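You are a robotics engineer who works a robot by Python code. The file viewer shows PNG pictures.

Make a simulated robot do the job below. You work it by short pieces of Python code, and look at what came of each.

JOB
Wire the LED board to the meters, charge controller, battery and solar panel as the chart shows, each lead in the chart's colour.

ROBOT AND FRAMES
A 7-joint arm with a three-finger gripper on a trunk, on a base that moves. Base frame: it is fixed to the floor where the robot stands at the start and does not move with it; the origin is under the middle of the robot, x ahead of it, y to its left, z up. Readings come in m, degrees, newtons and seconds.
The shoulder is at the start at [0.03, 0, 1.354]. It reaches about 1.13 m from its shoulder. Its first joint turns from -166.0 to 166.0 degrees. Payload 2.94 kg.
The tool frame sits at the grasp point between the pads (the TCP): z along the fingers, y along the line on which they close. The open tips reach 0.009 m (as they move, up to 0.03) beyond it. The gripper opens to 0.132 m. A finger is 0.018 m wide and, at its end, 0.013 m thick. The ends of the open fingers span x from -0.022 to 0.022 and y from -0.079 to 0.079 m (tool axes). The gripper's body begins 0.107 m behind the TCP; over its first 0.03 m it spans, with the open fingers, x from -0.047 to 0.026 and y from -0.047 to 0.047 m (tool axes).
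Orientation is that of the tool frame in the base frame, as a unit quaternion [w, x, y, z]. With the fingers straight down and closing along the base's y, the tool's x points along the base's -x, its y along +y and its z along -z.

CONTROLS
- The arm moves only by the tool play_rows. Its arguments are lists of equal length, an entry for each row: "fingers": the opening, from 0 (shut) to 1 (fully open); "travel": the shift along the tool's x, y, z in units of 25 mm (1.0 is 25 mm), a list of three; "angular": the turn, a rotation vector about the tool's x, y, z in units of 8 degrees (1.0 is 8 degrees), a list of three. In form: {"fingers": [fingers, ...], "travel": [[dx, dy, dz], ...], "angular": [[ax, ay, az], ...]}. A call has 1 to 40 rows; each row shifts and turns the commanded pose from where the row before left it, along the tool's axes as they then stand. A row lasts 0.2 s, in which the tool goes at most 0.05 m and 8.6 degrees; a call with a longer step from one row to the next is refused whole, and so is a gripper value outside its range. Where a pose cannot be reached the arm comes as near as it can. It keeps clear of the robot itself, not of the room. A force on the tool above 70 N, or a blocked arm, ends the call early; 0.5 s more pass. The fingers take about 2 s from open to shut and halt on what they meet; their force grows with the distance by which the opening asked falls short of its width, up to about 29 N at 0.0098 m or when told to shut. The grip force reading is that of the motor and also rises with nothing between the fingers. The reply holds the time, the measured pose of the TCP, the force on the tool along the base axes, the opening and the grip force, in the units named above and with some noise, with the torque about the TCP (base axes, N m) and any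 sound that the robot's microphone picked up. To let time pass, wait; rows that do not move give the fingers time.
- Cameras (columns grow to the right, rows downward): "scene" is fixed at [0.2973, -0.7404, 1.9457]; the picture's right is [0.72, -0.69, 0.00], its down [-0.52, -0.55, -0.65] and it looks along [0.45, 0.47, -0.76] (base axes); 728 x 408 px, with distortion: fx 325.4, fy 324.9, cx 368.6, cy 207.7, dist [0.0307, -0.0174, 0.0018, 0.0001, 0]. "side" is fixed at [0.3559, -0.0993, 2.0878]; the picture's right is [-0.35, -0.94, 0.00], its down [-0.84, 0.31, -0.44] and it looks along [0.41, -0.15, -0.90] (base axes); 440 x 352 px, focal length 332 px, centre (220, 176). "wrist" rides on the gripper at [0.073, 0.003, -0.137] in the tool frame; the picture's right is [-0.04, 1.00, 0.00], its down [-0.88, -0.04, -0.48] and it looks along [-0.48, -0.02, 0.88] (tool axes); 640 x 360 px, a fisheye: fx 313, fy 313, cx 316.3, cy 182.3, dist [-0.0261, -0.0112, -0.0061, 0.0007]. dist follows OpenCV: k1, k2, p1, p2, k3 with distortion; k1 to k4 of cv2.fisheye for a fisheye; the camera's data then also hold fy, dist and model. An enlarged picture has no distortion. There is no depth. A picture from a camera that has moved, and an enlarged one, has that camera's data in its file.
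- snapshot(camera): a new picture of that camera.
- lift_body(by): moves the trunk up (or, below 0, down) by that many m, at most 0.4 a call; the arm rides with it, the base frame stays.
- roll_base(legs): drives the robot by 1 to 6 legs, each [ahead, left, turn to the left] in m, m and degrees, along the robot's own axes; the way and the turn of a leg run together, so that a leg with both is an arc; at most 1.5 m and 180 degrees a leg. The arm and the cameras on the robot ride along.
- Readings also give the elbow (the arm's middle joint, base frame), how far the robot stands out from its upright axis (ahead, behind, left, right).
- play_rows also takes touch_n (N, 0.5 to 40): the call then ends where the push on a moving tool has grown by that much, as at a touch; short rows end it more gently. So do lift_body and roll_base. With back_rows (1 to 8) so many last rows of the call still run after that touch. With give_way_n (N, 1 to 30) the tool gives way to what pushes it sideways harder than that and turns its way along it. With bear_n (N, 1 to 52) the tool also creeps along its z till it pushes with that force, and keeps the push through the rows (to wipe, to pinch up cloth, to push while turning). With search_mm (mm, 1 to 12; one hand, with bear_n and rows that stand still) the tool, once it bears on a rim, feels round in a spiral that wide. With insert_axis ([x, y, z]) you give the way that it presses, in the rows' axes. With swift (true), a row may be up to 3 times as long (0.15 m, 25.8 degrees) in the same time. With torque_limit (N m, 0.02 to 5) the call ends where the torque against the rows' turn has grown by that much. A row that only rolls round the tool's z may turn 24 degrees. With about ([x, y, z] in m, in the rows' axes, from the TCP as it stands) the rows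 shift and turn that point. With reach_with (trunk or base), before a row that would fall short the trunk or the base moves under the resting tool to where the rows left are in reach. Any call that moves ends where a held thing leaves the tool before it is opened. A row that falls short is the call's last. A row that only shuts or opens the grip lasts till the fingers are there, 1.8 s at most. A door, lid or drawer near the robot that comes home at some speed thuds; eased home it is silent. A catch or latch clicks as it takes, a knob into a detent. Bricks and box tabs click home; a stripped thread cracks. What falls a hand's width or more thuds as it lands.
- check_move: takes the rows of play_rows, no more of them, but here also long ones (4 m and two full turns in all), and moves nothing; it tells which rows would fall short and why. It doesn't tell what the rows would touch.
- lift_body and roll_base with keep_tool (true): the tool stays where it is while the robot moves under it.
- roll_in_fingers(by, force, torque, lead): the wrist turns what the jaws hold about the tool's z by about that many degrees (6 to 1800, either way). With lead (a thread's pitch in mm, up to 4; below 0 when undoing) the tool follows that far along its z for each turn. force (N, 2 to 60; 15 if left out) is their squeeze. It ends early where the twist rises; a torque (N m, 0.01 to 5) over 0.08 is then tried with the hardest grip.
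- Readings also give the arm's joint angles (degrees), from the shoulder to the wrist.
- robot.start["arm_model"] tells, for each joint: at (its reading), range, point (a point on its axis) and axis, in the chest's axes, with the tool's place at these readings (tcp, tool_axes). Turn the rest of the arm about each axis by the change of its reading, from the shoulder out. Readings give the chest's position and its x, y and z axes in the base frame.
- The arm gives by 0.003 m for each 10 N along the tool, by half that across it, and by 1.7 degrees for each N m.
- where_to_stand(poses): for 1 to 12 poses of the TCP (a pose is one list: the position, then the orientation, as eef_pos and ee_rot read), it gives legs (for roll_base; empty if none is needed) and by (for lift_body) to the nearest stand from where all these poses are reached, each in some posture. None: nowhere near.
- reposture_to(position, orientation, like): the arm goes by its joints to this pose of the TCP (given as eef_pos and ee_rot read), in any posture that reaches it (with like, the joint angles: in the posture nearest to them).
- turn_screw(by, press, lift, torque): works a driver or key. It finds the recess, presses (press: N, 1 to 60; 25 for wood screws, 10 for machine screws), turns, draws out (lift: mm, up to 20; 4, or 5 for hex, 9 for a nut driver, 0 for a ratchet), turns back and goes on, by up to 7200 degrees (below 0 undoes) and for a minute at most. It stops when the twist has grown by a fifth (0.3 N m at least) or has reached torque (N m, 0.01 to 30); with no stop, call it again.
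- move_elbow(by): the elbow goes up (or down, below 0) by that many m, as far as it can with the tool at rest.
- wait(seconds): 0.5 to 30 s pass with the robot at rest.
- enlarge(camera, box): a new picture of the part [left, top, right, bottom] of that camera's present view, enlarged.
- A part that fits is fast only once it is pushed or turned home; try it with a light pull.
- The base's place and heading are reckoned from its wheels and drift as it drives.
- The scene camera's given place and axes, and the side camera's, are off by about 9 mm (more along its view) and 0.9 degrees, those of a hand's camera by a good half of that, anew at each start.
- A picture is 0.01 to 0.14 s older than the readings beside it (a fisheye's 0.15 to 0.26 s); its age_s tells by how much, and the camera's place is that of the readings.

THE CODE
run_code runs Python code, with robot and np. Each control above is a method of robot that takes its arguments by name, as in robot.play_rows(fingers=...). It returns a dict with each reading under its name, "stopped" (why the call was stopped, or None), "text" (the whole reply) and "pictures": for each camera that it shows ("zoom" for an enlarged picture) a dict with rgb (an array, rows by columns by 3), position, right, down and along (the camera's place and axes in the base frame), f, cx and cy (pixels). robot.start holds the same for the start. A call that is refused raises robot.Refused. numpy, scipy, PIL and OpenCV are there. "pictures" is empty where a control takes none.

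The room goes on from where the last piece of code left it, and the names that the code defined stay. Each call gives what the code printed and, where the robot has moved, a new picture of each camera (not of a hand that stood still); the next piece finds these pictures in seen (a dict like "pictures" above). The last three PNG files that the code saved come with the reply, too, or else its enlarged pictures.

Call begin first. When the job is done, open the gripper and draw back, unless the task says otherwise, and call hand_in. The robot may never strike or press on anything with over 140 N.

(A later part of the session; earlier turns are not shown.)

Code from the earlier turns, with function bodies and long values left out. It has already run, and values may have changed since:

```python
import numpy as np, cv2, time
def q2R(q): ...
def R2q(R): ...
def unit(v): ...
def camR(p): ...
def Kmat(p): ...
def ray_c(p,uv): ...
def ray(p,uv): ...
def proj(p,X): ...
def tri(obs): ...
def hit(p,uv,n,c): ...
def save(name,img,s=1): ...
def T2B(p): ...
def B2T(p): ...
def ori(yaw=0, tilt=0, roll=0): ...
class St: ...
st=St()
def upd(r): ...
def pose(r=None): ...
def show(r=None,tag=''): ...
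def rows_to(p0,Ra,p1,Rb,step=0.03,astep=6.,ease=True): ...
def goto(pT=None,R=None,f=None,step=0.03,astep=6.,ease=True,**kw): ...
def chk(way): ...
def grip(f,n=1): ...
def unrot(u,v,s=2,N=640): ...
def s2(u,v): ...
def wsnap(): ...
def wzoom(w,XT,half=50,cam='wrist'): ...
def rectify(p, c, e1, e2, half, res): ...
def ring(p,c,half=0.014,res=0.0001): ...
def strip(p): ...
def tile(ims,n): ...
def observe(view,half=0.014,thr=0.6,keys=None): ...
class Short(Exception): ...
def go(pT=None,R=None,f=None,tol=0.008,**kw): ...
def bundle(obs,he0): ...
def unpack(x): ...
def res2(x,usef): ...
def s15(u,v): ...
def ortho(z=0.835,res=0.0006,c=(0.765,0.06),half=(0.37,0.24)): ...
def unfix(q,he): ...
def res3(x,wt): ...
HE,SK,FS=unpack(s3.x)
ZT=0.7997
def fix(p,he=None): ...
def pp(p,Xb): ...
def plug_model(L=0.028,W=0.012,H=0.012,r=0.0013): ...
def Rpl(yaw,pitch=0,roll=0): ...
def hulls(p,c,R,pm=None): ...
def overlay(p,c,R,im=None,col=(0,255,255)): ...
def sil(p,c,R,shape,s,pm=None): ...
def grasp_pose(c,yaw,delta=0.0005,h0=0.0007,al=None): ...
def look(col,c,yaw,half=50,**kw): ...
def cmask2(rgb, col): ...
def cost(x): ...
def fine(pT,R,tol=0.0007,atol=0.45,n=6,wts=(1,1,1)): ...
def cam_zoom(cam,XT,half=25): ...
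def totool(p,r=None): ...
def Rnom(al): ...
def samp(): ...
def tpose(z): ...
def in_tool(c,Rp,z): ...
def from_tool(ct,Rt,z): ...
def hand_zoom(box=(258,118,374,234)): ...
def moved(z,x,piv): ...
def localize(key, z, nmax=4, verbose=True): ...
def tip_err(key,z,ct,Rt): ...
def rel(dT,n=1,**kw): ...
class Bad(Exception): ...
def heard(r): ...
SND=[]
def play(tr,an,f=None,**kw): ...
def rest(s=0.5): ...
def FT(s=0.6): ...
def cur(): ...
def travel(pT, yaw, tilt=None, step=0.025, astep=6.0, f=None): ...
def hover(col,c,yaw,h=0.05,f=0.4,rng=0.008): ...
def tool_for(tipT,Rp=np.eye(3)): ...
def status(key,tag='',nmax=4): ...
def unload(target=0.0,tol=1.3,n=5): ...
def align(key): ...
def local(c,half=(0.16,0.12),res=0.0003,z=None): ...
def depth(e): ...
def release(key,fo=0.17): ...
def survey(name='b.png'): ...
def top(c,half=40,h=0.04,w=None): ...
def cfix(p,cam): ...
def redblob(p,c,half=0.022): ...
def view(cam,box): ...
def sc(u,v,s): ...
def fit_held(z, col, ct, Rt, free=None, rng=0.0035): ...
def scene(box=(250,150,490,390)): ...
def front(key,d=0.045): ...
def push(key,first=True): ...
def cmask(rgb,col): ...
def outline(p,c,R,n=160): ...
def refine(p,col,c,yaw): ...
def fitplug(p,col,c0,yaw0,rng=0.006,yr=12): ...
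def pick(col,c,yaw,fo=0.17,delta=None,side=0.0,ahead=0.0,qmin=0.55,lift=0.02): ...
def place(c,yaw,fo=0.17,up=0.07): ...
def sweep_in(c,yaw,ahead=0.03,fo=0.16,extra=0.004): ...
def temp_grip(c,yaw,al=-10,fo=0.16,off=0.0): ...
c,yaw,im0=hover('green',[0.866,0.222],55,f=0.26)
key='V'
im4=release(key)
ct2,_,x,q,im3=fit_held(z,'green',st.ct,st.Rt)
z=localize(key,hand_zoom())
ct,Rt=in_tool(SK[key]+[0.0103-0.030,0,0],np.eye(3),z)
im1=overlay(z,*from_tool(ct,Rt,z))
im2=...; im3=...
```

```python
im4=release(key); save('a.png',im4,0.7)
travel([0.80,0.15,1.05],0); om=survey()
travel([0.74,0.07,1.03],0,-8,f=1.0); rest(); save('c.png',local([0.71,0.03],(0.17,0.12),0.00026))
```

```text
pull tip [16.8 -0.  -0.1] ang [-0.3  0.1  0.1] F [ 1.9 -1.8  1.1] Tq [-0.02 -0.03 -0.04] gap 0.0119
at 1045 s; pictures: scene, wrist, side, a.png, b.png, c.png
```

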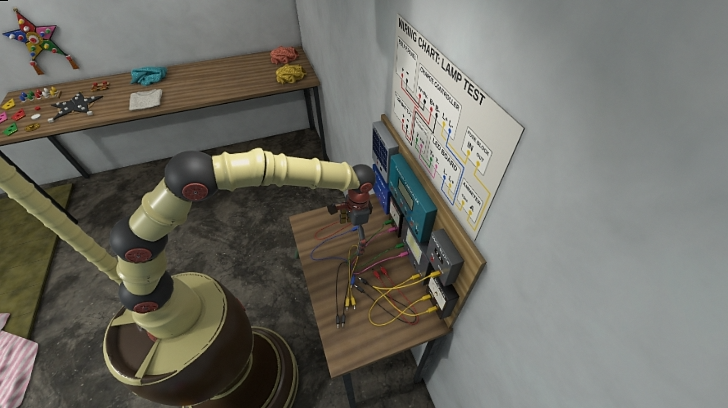

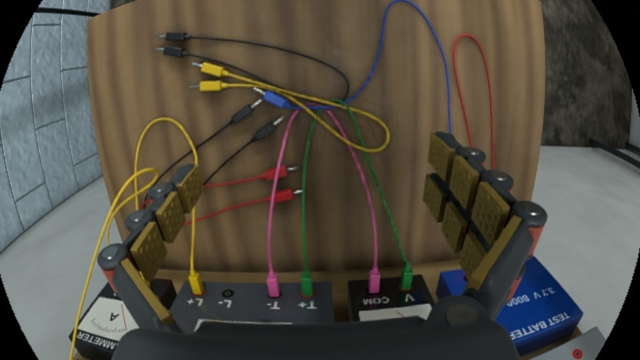

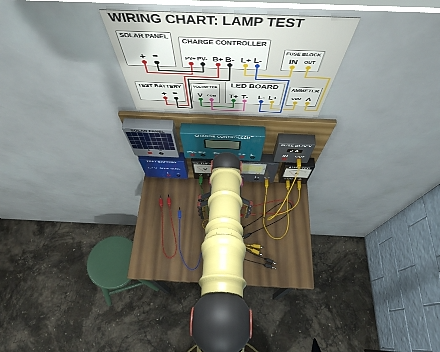

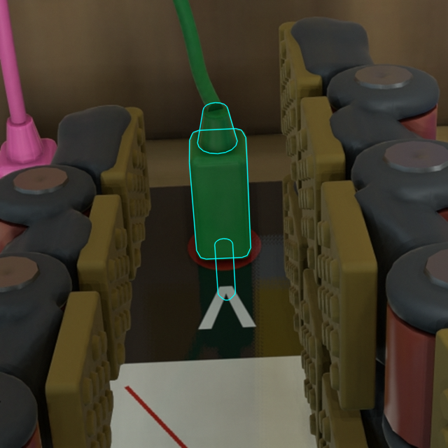

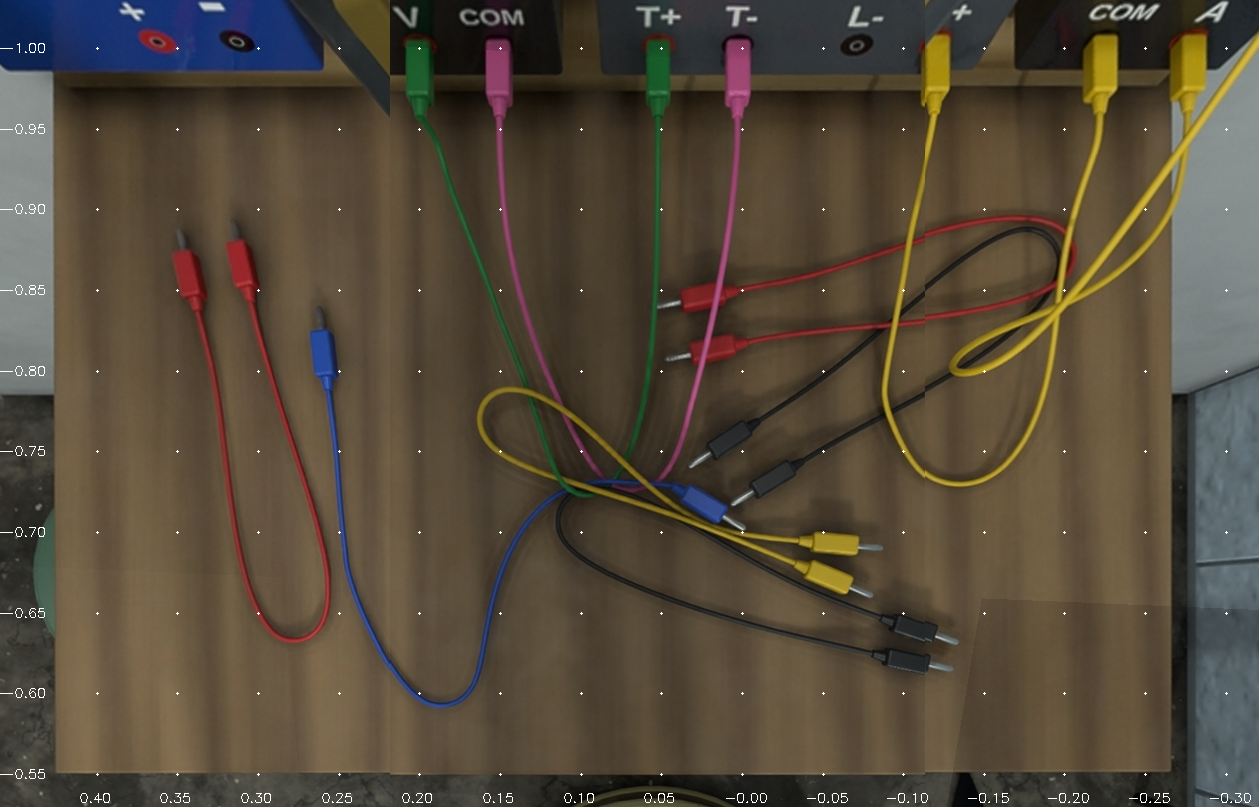

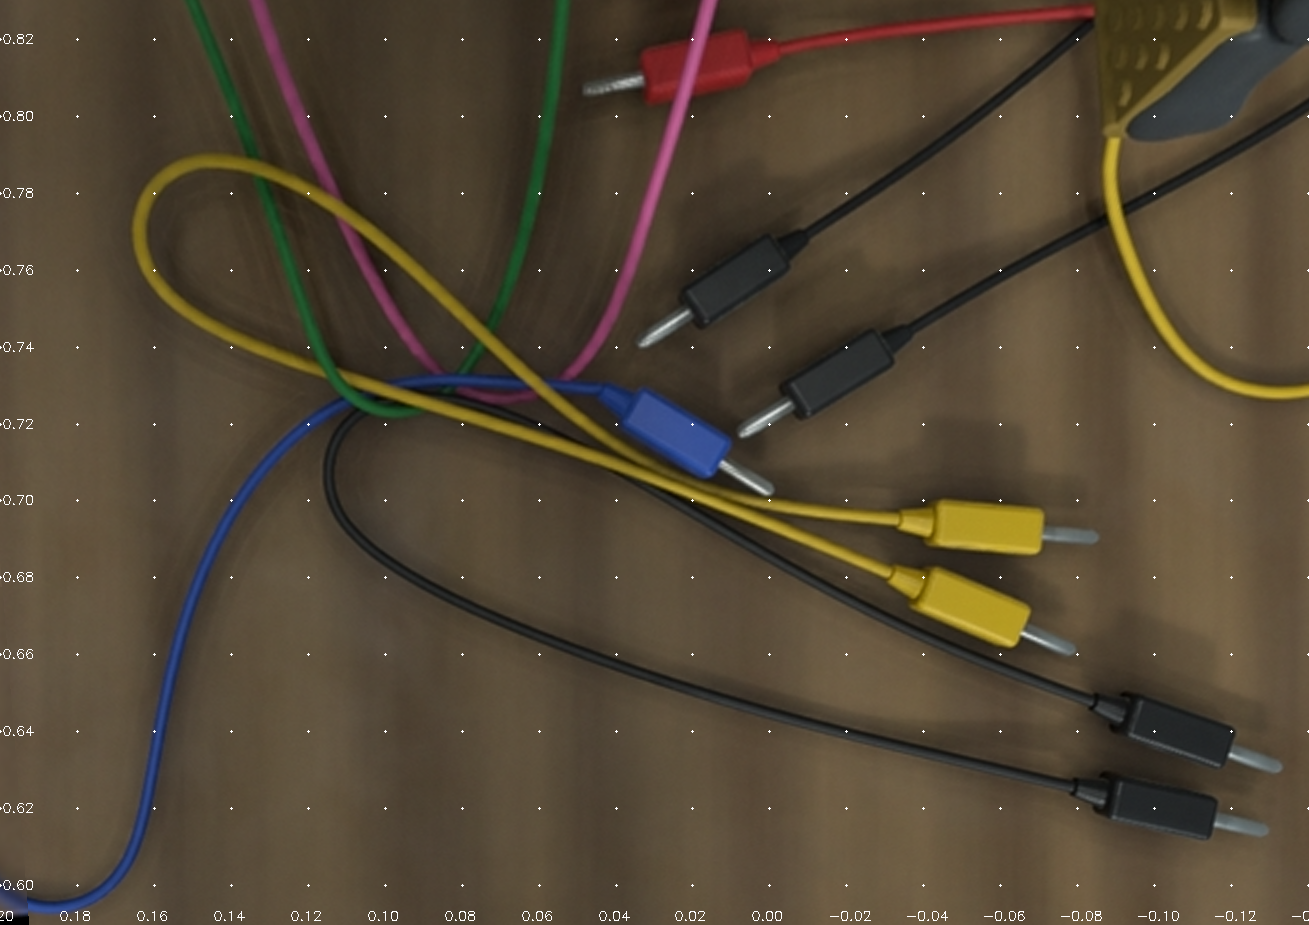

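```python
lib17 = r'''
_cm2=globals().get('_cm2',cmask)
def blackness(rgb):
    f=cv2.GaussianBlur(rgb.astype(np.float32),(0,0),1.0); return (f[...,0]-f[...,2])/(f[...,0]+f[...,2]+25),f.mean(2)
def cmask(rgb,col):
    if col!='black': return _cm2(rgb,col)
    r,L=blackness(rgb); return (np.clip((0.17-r)/0.06,0,1)*np.clip((125-L)/20,0,1)).astype(np.float32)
import inspect
src=open('lib13.py').read(); src=src[src.index('def refine'):src.index('_fitplug=')].replace("-2*lab[...,2]-0.3*lab[...,0]","-1.5*lab[...,2]-0.6*lab[...,0]")
exec(src)
def tpose_for(c,hyaw,al=0.,off=0.):
    R=ori(hyaw,al); fw=np.array([np.cos(np.radians(hyaw)),np.sin(np.radians(hyaw)),0])
    p=np.array([c[0],c[1],0])+fw*off-B2T(R@np.array([0,0,0.0295])); p[2]=ZT+0.0007+0.022*abs(np.sin(np.radians(al)))+0.0295*np.cos(np.radians(al))
    return p,fw
def tpick(c,hyaw,al=0.,off=0.,fo=0.17,slide=0.0):
    p,fw=tpose_for(c,hyaw,al,off); grip(fo)
    travel(p+fw*slide+[0,0,0.03],hyaw,al,step=0.012); travel(p+fw*slide+[0,0,0.006],hyaw,al,step=0.006)
    if slide: travel(p+[0,0,0.006],hyaw,al,step=0.006)
    r=rel([0,0,-0.011],10,touch_n=2.5); dz=cur()[0][2]-p[2]; r=grip(0.0); print('dz %.1f gap %.4f'%(dz*1000,r['finger_gap']))
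    im=hand_zoom((230,70,400,240))['rgb']
    if not 0.0105<r['finger_gap']<0.0135: save('a.png',im); raise Bad('grip')
    rel([0,0,0.012],3); return im
def tplace(c,hyaw,al=0.,off=0.,fo=0.17,up=0.06):
    p,fw=tpose_for(c,hyaw,al,off); travel(p+[0,0,0.008],hyaw,al,step=0.008)
    rel([0,0,-0.008],6,touch_n=2.5); grip(fo); rel([0,0,0.02],3); rel([0,0,up-0.02],3)
'''
open('lib17.py','w').write(lib17); exec(lib17)
travel([0.735,-0.02,1.0],-55,0,f=0.3); travel([0.735,-0.022,0.90],-55,0,step=0.015); rest()
c,yaw,z1=look('black',[0.733,-0.019],123,rng=0.004,yr=6)
c2,yaw2,z2=look('black',[0.757,0.008],123,rng=0.004,yr=6)
save('a.png',tile([overlay(z1,c,Rpl(yaw)),overlay(z2,c2,Rpl(yaw2)),np.dstack([cmask(z1['rgb'],'black')*255]*3)],3))
```

```text
plug black [ 0.7334 -0.0187  0.8057] 121.3 fill 0.887
plug black [0.7593 0.0069 0.8057] 123.4 fill 0.432
at 1051 s; pictures: scene, wrist, side, a.png
```

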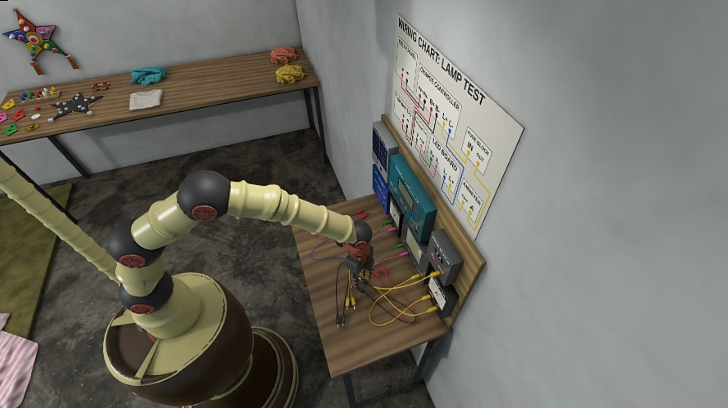

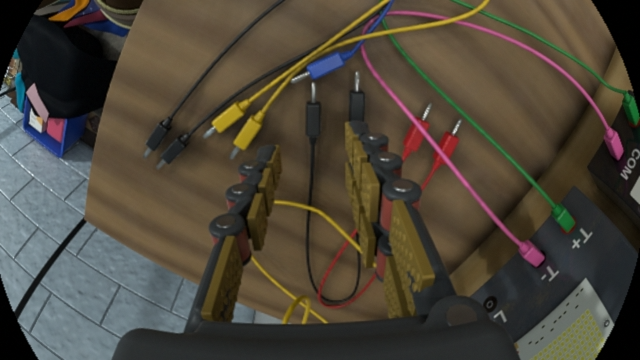

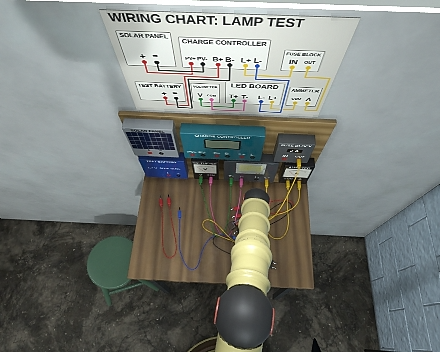

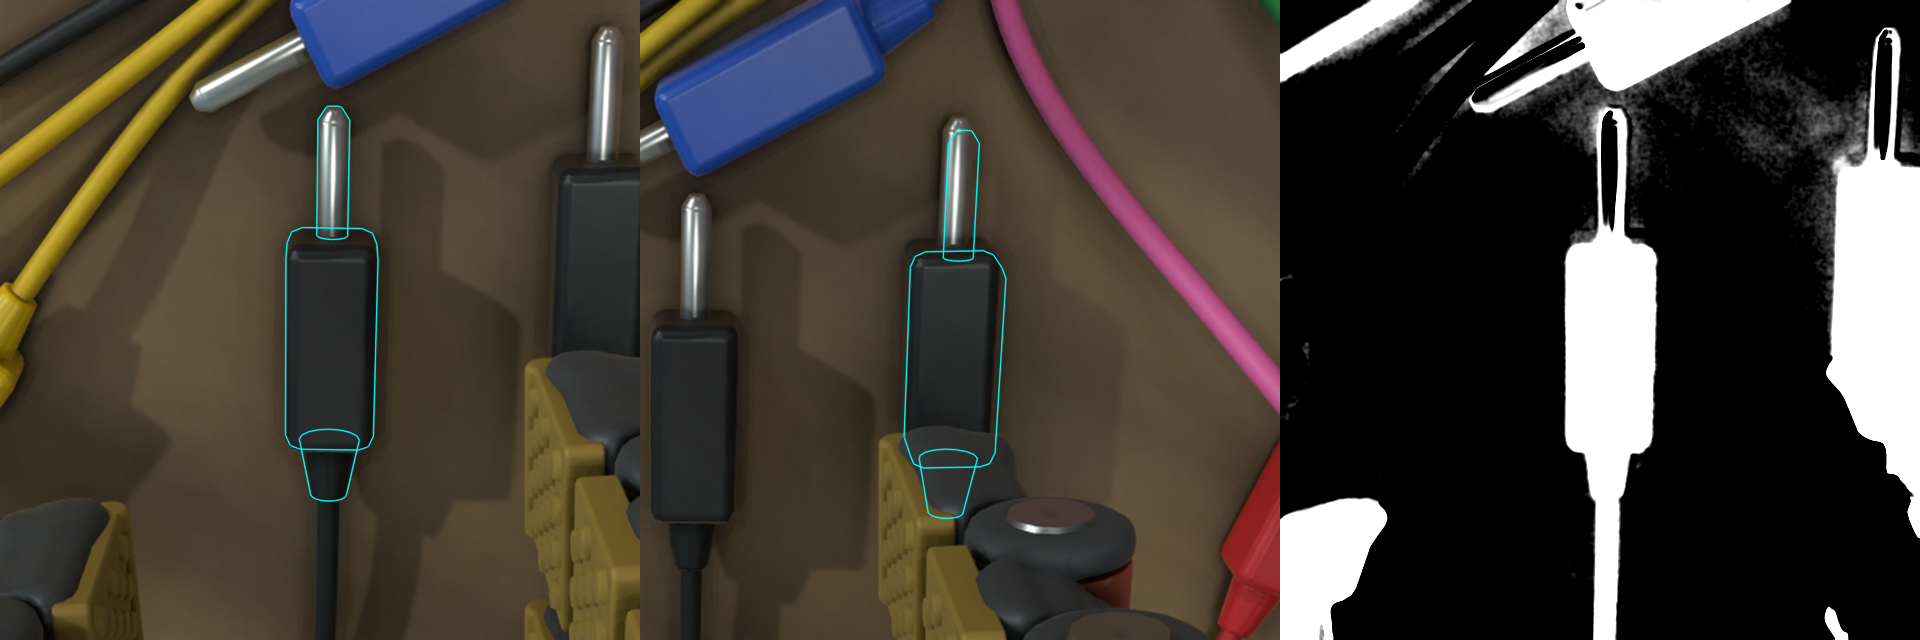

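```python
im=tpick(c,yaw-180,0,0.002)
travel([0.72,-0.04,0.855],-52,0,step=0.008); travel([0.685,-0.11,0.855],-30,0,step=0.008); travel([0.665,-0.18,0.845],-12,0,step=0.008)
tplace([0.64,-0.228],2,0,0.002)
travel([0.66,-0.15,1.0],-30,0); save('a.png',im,0.7); save('b.png',scene((310,240,460,375)),1.7)
```

```text
dz -0.6 gap 0.0118
at 1074 s; pictures: scene, wrist, side, a.png, b.png
```

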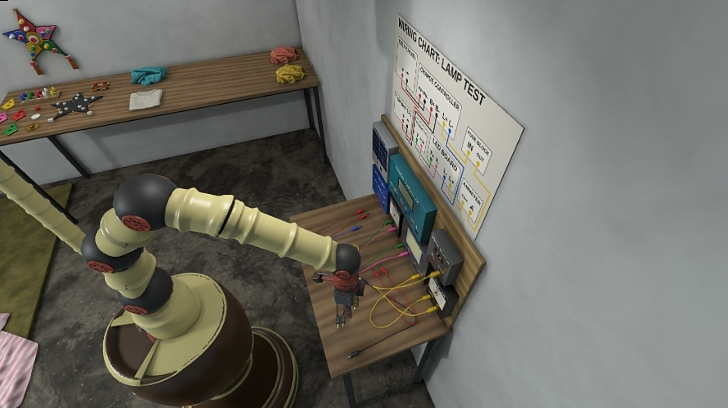

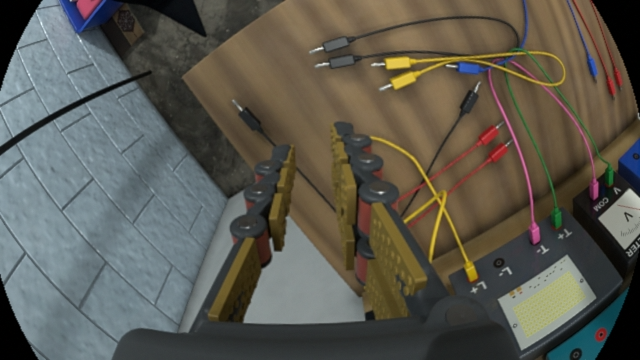

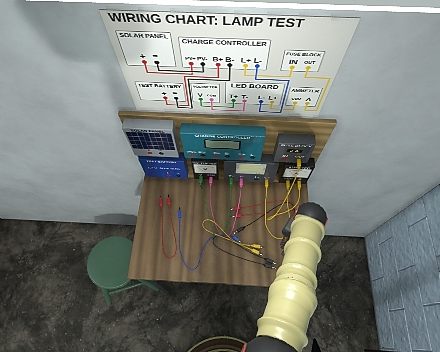

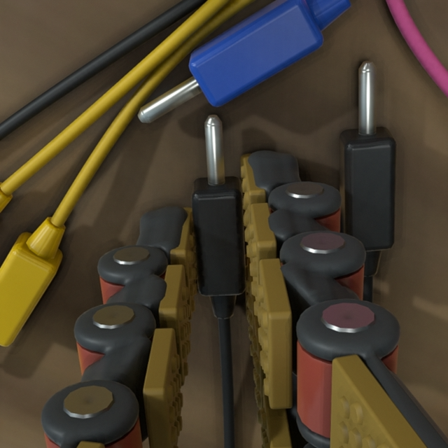

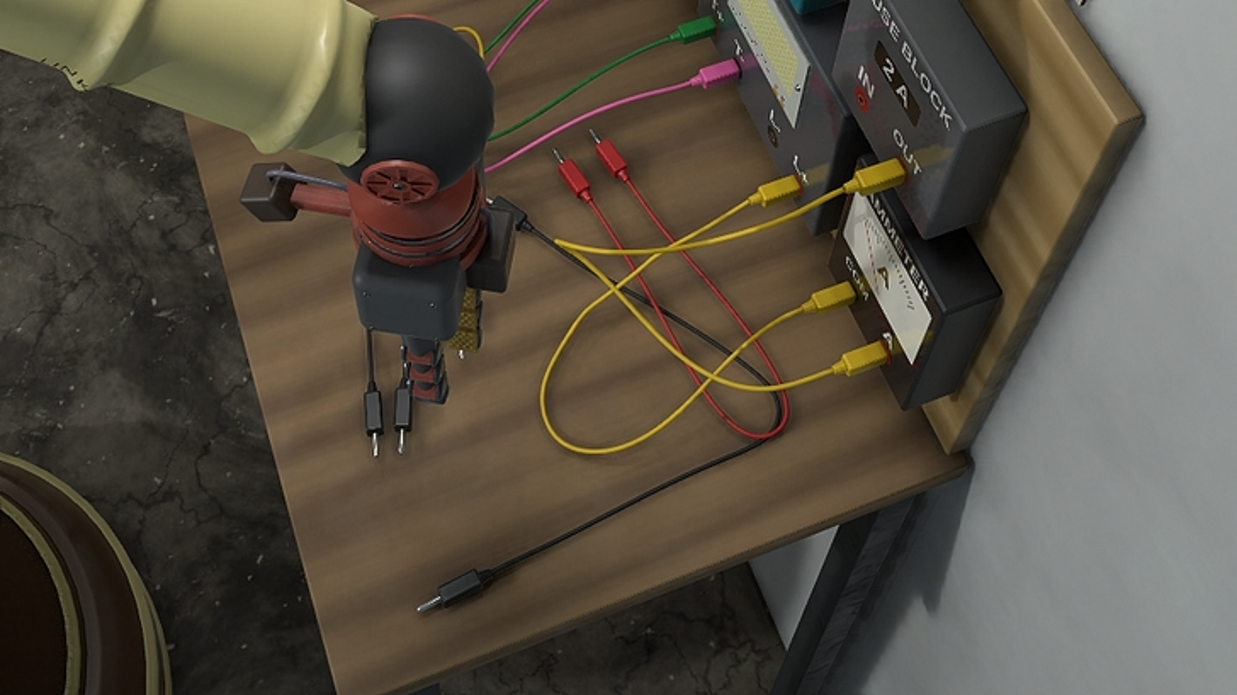

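```python
travel([0.76,-0.06,1.04],-79,-8,f=0.2); travel([0.82,-0.035,0.97],-79,-12); travel([0.822,-0.03,0.89],-79,-12,step=0.012); rest()
c,yaw,z1=look('red',[0.814,0.019],101,rng=0.004,yr=6)
c2,yaw2,z2=look('red',[0.845,0.024],100,rng=0.004,yr=6)
save('a.png',tile([overlay(z1,c,Rpl(yaw)),overlay(z2,c2,Rpl(yaw2))],2),0.8); save('b.png',scene((340,225,440,310)),1.5)
```

```text
plug red [0.8142 0.0188 0.8057] 101.5 fill 0.879
plug red [0.8468 0.025  0.8057] 101.6 fill 0.874
at 1081 s; pictures: scene, wrist, side, a.png, b.png
```

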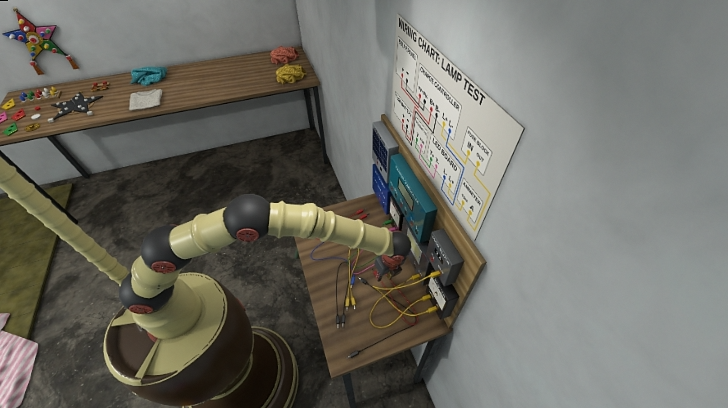

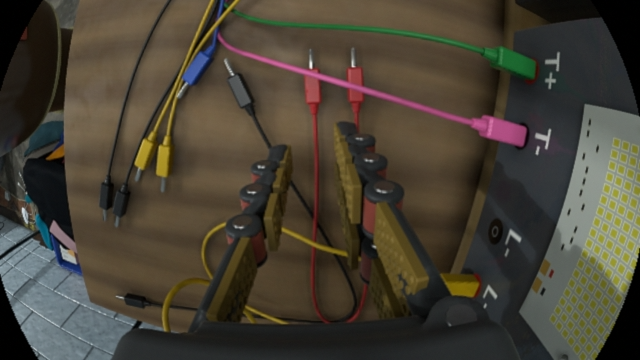

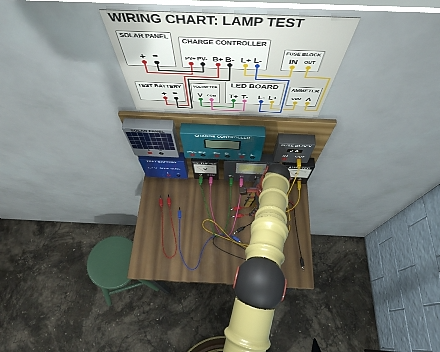

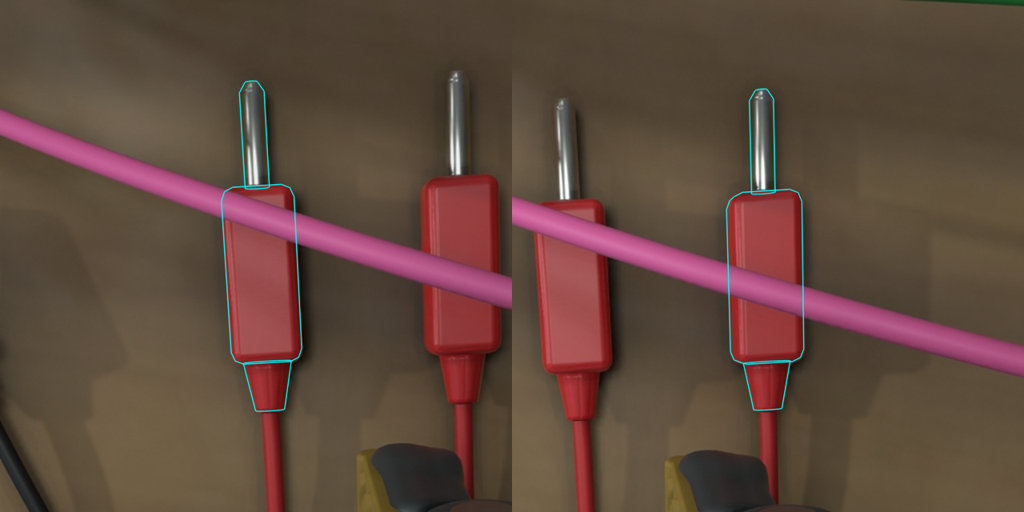

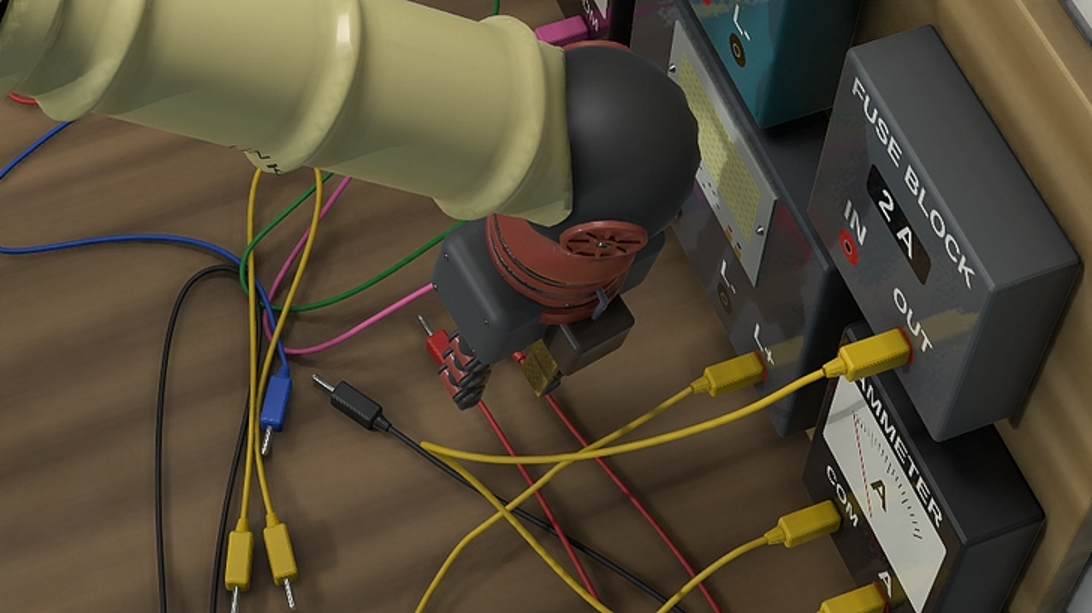

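```python
im=tpick(c,yaw-180,-12,0.008,slide=0.035)
travel([0.81,-0.025,0.852],-72,-8,step=0.008); travel([0.74,-0.04,0.86],-52,0,step=0.008); travel([0.685,-0.11,0.858],-30,0,step=0.008); travel([0.668,-0.16,0.85],-12,-6,step=0.008)
tplace([0.642,-0.188],-2,-12,0.008)
travel([0.64,-0.15,1.0],-30,0); save('a.png',im,0.7); save('b.png',scene((310,240,460,375)),1.7)
```

```text
dz 0.2 gap 0.0120
at 1110 s; pictures: scene, wrist, side, a.png, b.png
```

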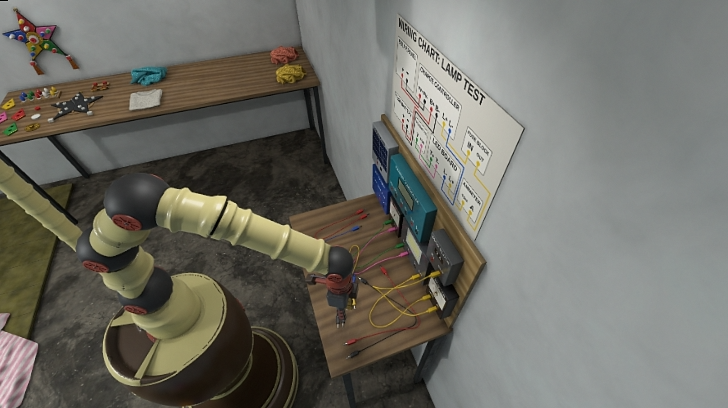

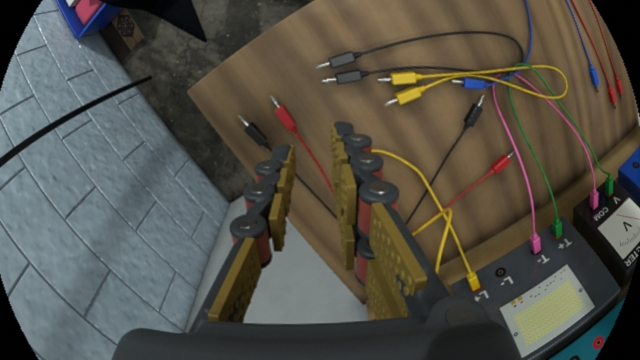

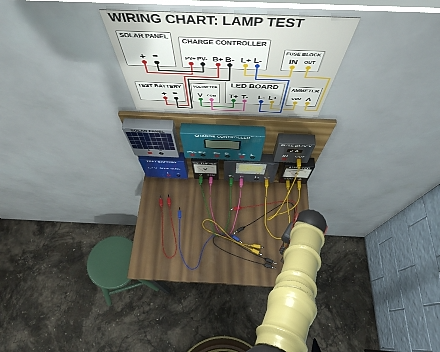

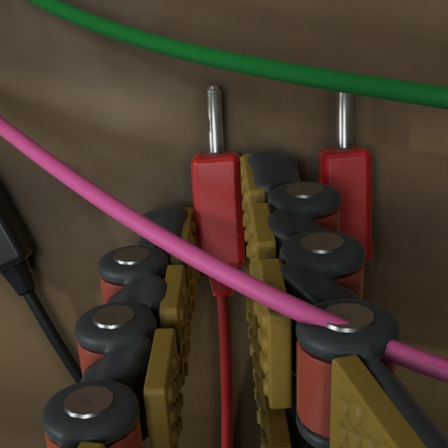

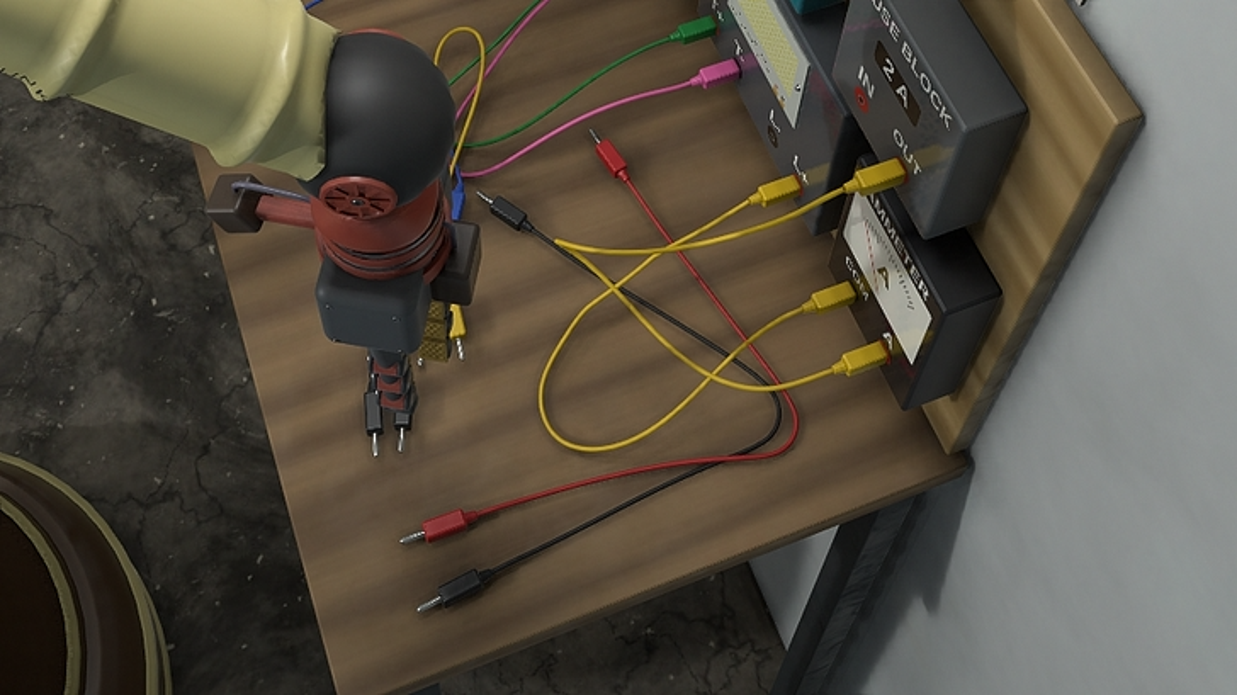

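```python
travel([0.66,0.10,1.05],0,f=0.3); travel([0.78,0.26,0.98],2)
c,yaw,im0=hover('blue',[0.811,0.26],2,f=0.3)
im1=pick('blue',c,yaw)
print(chk([([0.75,0.35,0.95],ori(55,12)),([0.68,0.48,1.0],ori(90,20)),([0.66,0.58,1.05],ori(90,30))])['text'])
travel([0.77,0.33,0.95],50,step=0.012); travel([0.70,0.44,0.98],85,18,step=0.012); rest(); a=scene((290,180,420,310))
travel([0.68,0.50,1.0],90,22,step=0.008); rest(); show(); b=scene((290,180,420,310))
save('a.png',a,1.5); save('b.png',b,1.5)
```

```text
plug blue [0.8087 0.2574 0.8057] 6.2 fill 0.97
at table: along 0.1 across -0.1 dz -0.3 eefz 0.8334 fit 0.97
gap 0.0118 grip 29.1 F [0.4 0.2 0.4]
held [-0.0094 -0.0001  0.0303] [0.1 0. ] 4.41 gap 0.0118
every row is in reach
 t 1139.7 pT [0.6804 0.5    1.0015] yaw/roll/tilt [90.2 -0.3 21.6] FT [ 0.6 -0.3 -1. ] gap 0.0118 grip 28.9 stop None
at 1140 s; pictures: scene, wrist, side, a.png, b.png
```

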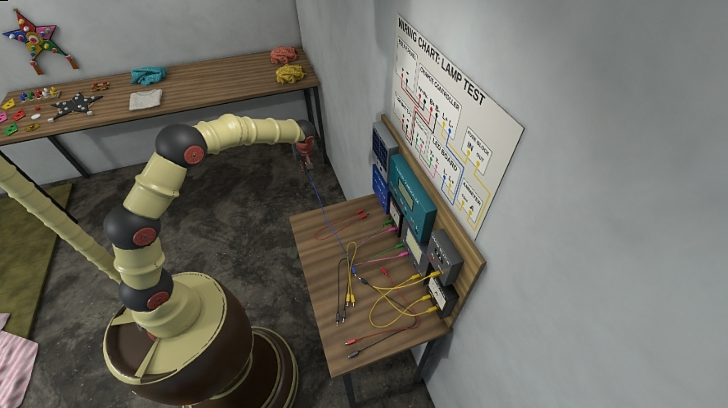

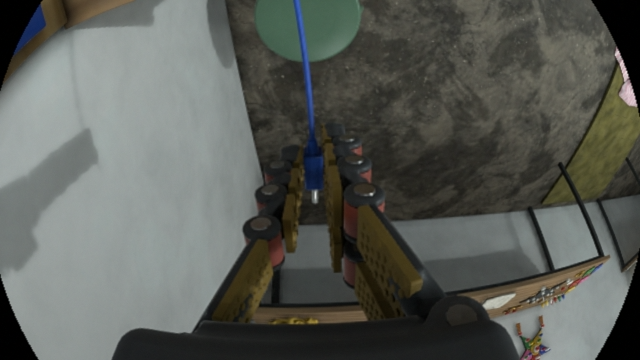

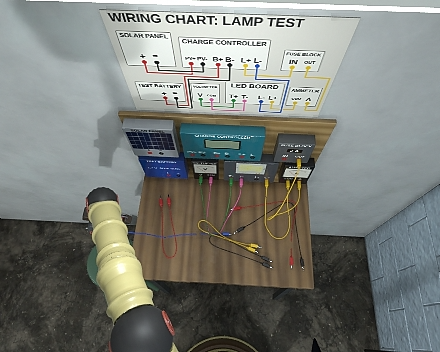

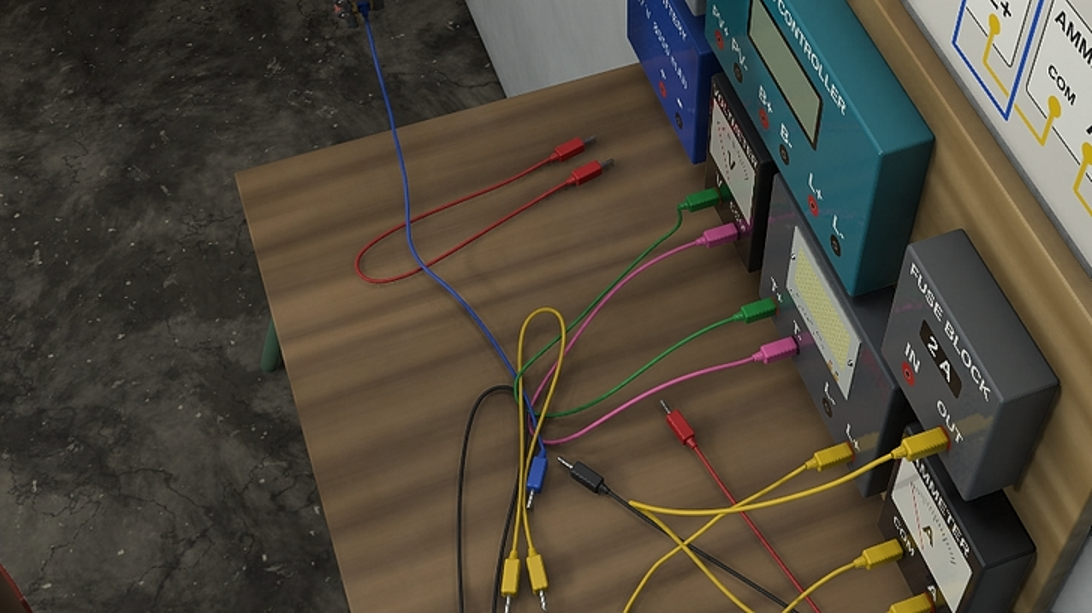

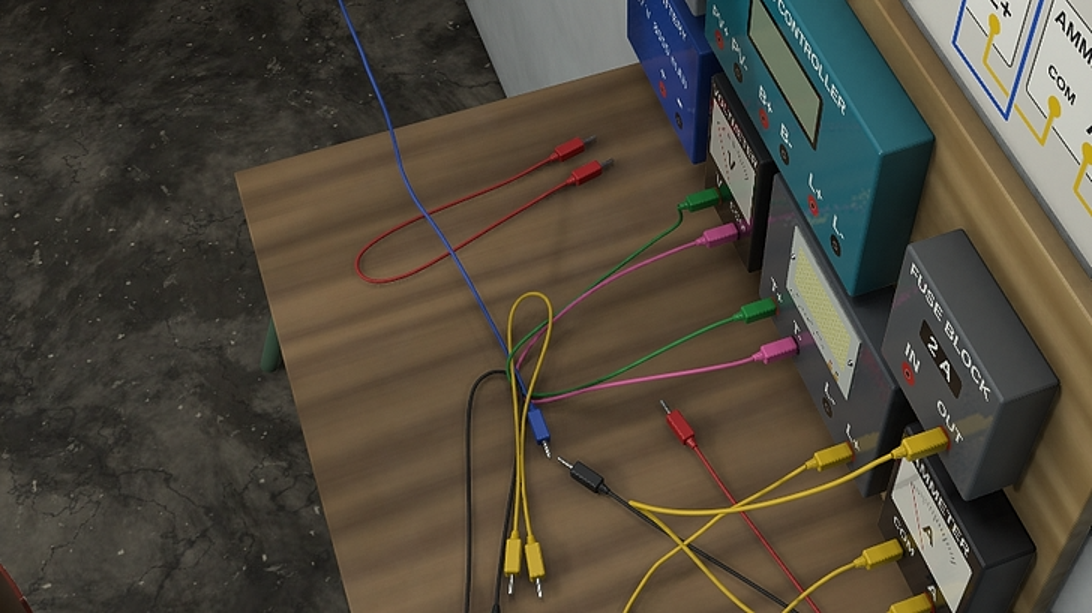

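```python
ims=[]
for i in range(4):
    r=rel([-0.004,0.03,0.006],6,touch_n=4); rest(); show(r); print(FT().round(1)); ims.append(scene((310,215,400,305)))
    if r['stopped']: break
save('a.png',tile(ims,2),1.1)
```

```text
t 1141.5 pT [0.676  0.5292 1.0064] yaw/roll/tilt [90.2 -0.3 21.6] FT [-0.3 -0.7  0.7] gap 0.0118 grip 29.0 stop None
[-0.4  0.   0.4]
 t 1144.4 pT [0.6738 0.5608 1.0132] yaw/roll/tilt [90.2 -0.3 21.6] FT [-0.7 -0.1 -0.1] gap 0.0118 grip 29.0 stop None
[0.9 0.5 0.1]
 t 1147.9 pT [0.6711 0.5886 1.0201] yaw/roll/tilt [90.2 -0.3 21.6] FT [ 0.2 -0.5  0.6] gap 0.0118 grip 28.9 stop None
[ 0.9 -0.7  0.1]
 t 1151.2 pT [0.6666 0.6187 1.0262] yaw/roll/tilt [90.2 -0.3 21.6] FT [-0.4 -0.1 -0.2] gap 0.0118 grip 28.5 stop None
[-0.   0.3 -0.7]
at 1152 s; pictures: scene, wrist, side, a.png
```

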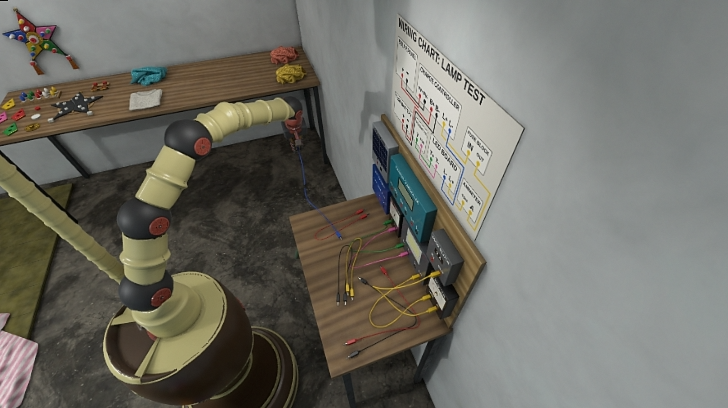

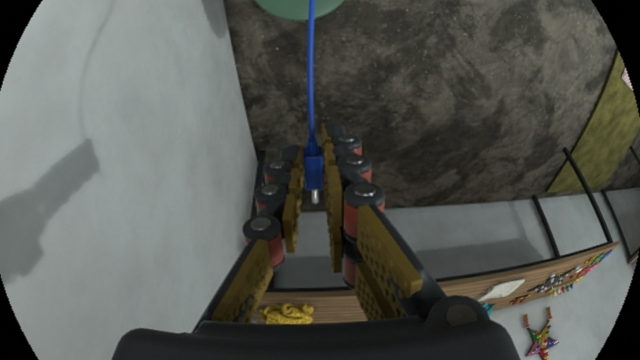

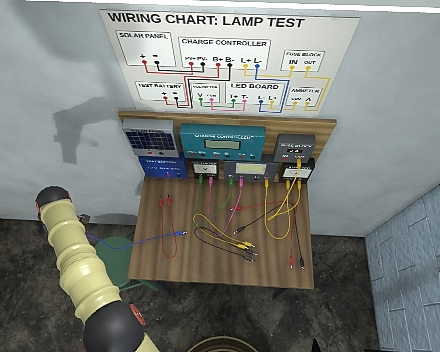

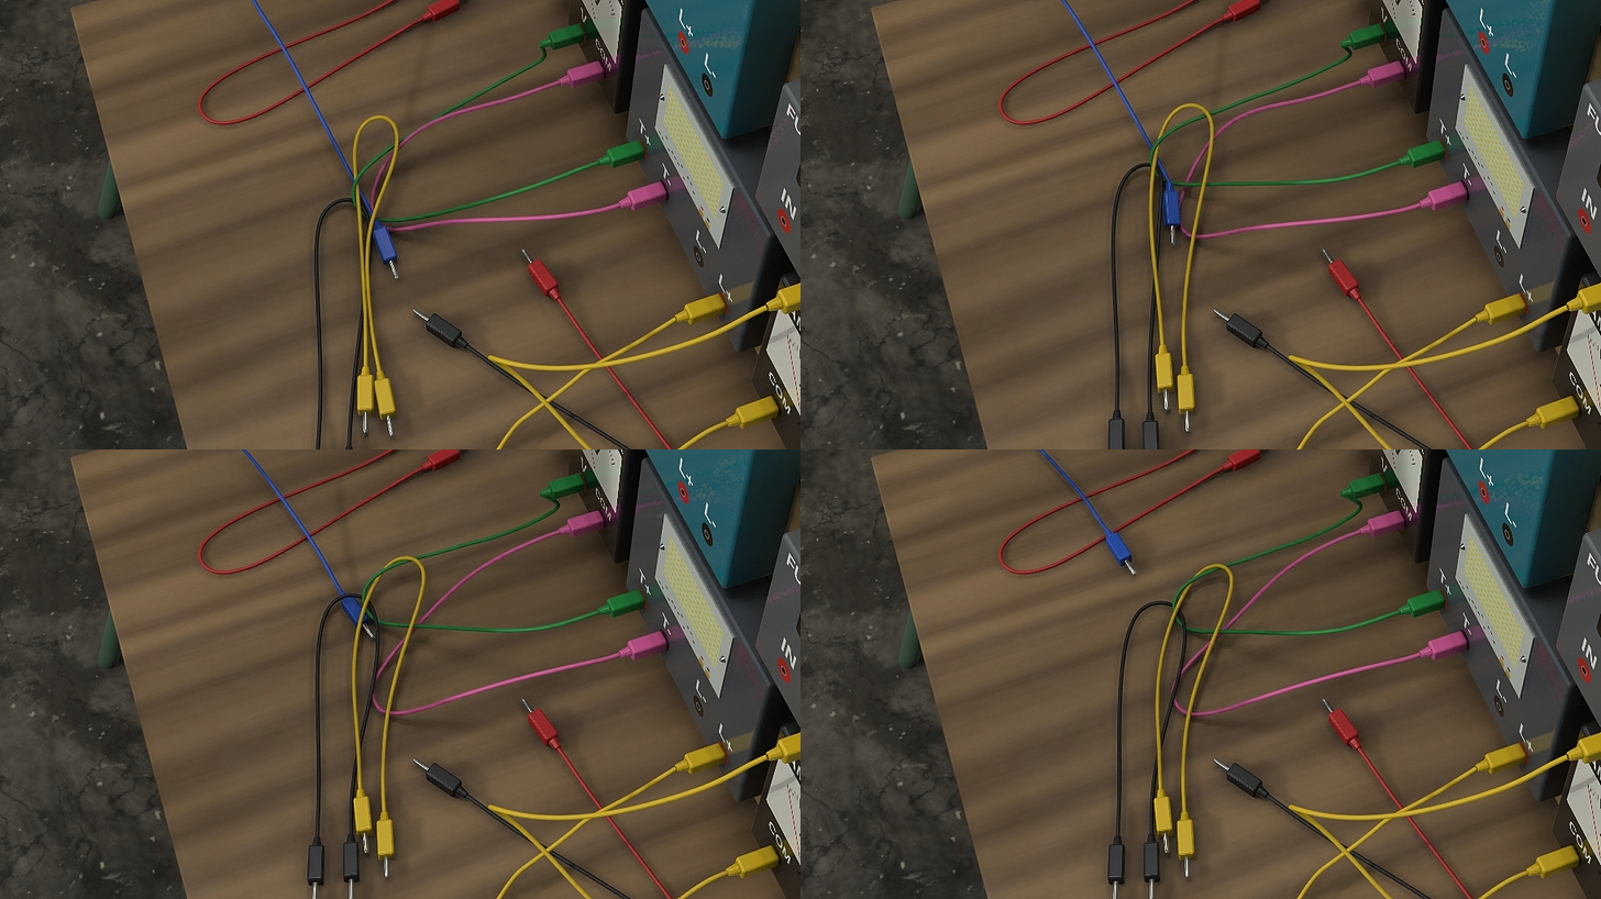

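```python
travel([0.70,0.52,1.18],80,35,step=0.012); travel([0.72,0.38,1.31],50,45,step=0.012); travel([0.72,0.30,1.40],20,50,step=0.01); rest(1); a=scene((270,130,420,300))
travel([0.62,0.33,1.40],-10,52,step=0.006,astep=3); rest(12); show(); print(st.r['joint angles'])
va=view('scene',(270,170,380,280)); vb=view('side',(110,190,220,300)); save('a.png',a,1.2); save('b.png',va['rgb'],1.5); save('c.png',vb['rgb'],2)
```

```text
t 1183.3 pT [0.6203 0.3299 1.4031] yaw/roll/tilt [-9.9 -0.  51.6] FT [ 0.5 -0.7  0.5] gap 0.0118 grip 28.7 stop None
[-23.6, -13.7, 17.6, 86.5, -47.0, 64.6, 68.7]
at 1183 s; pictures: scene, wrist, side, a.png, b.png, c.png
```

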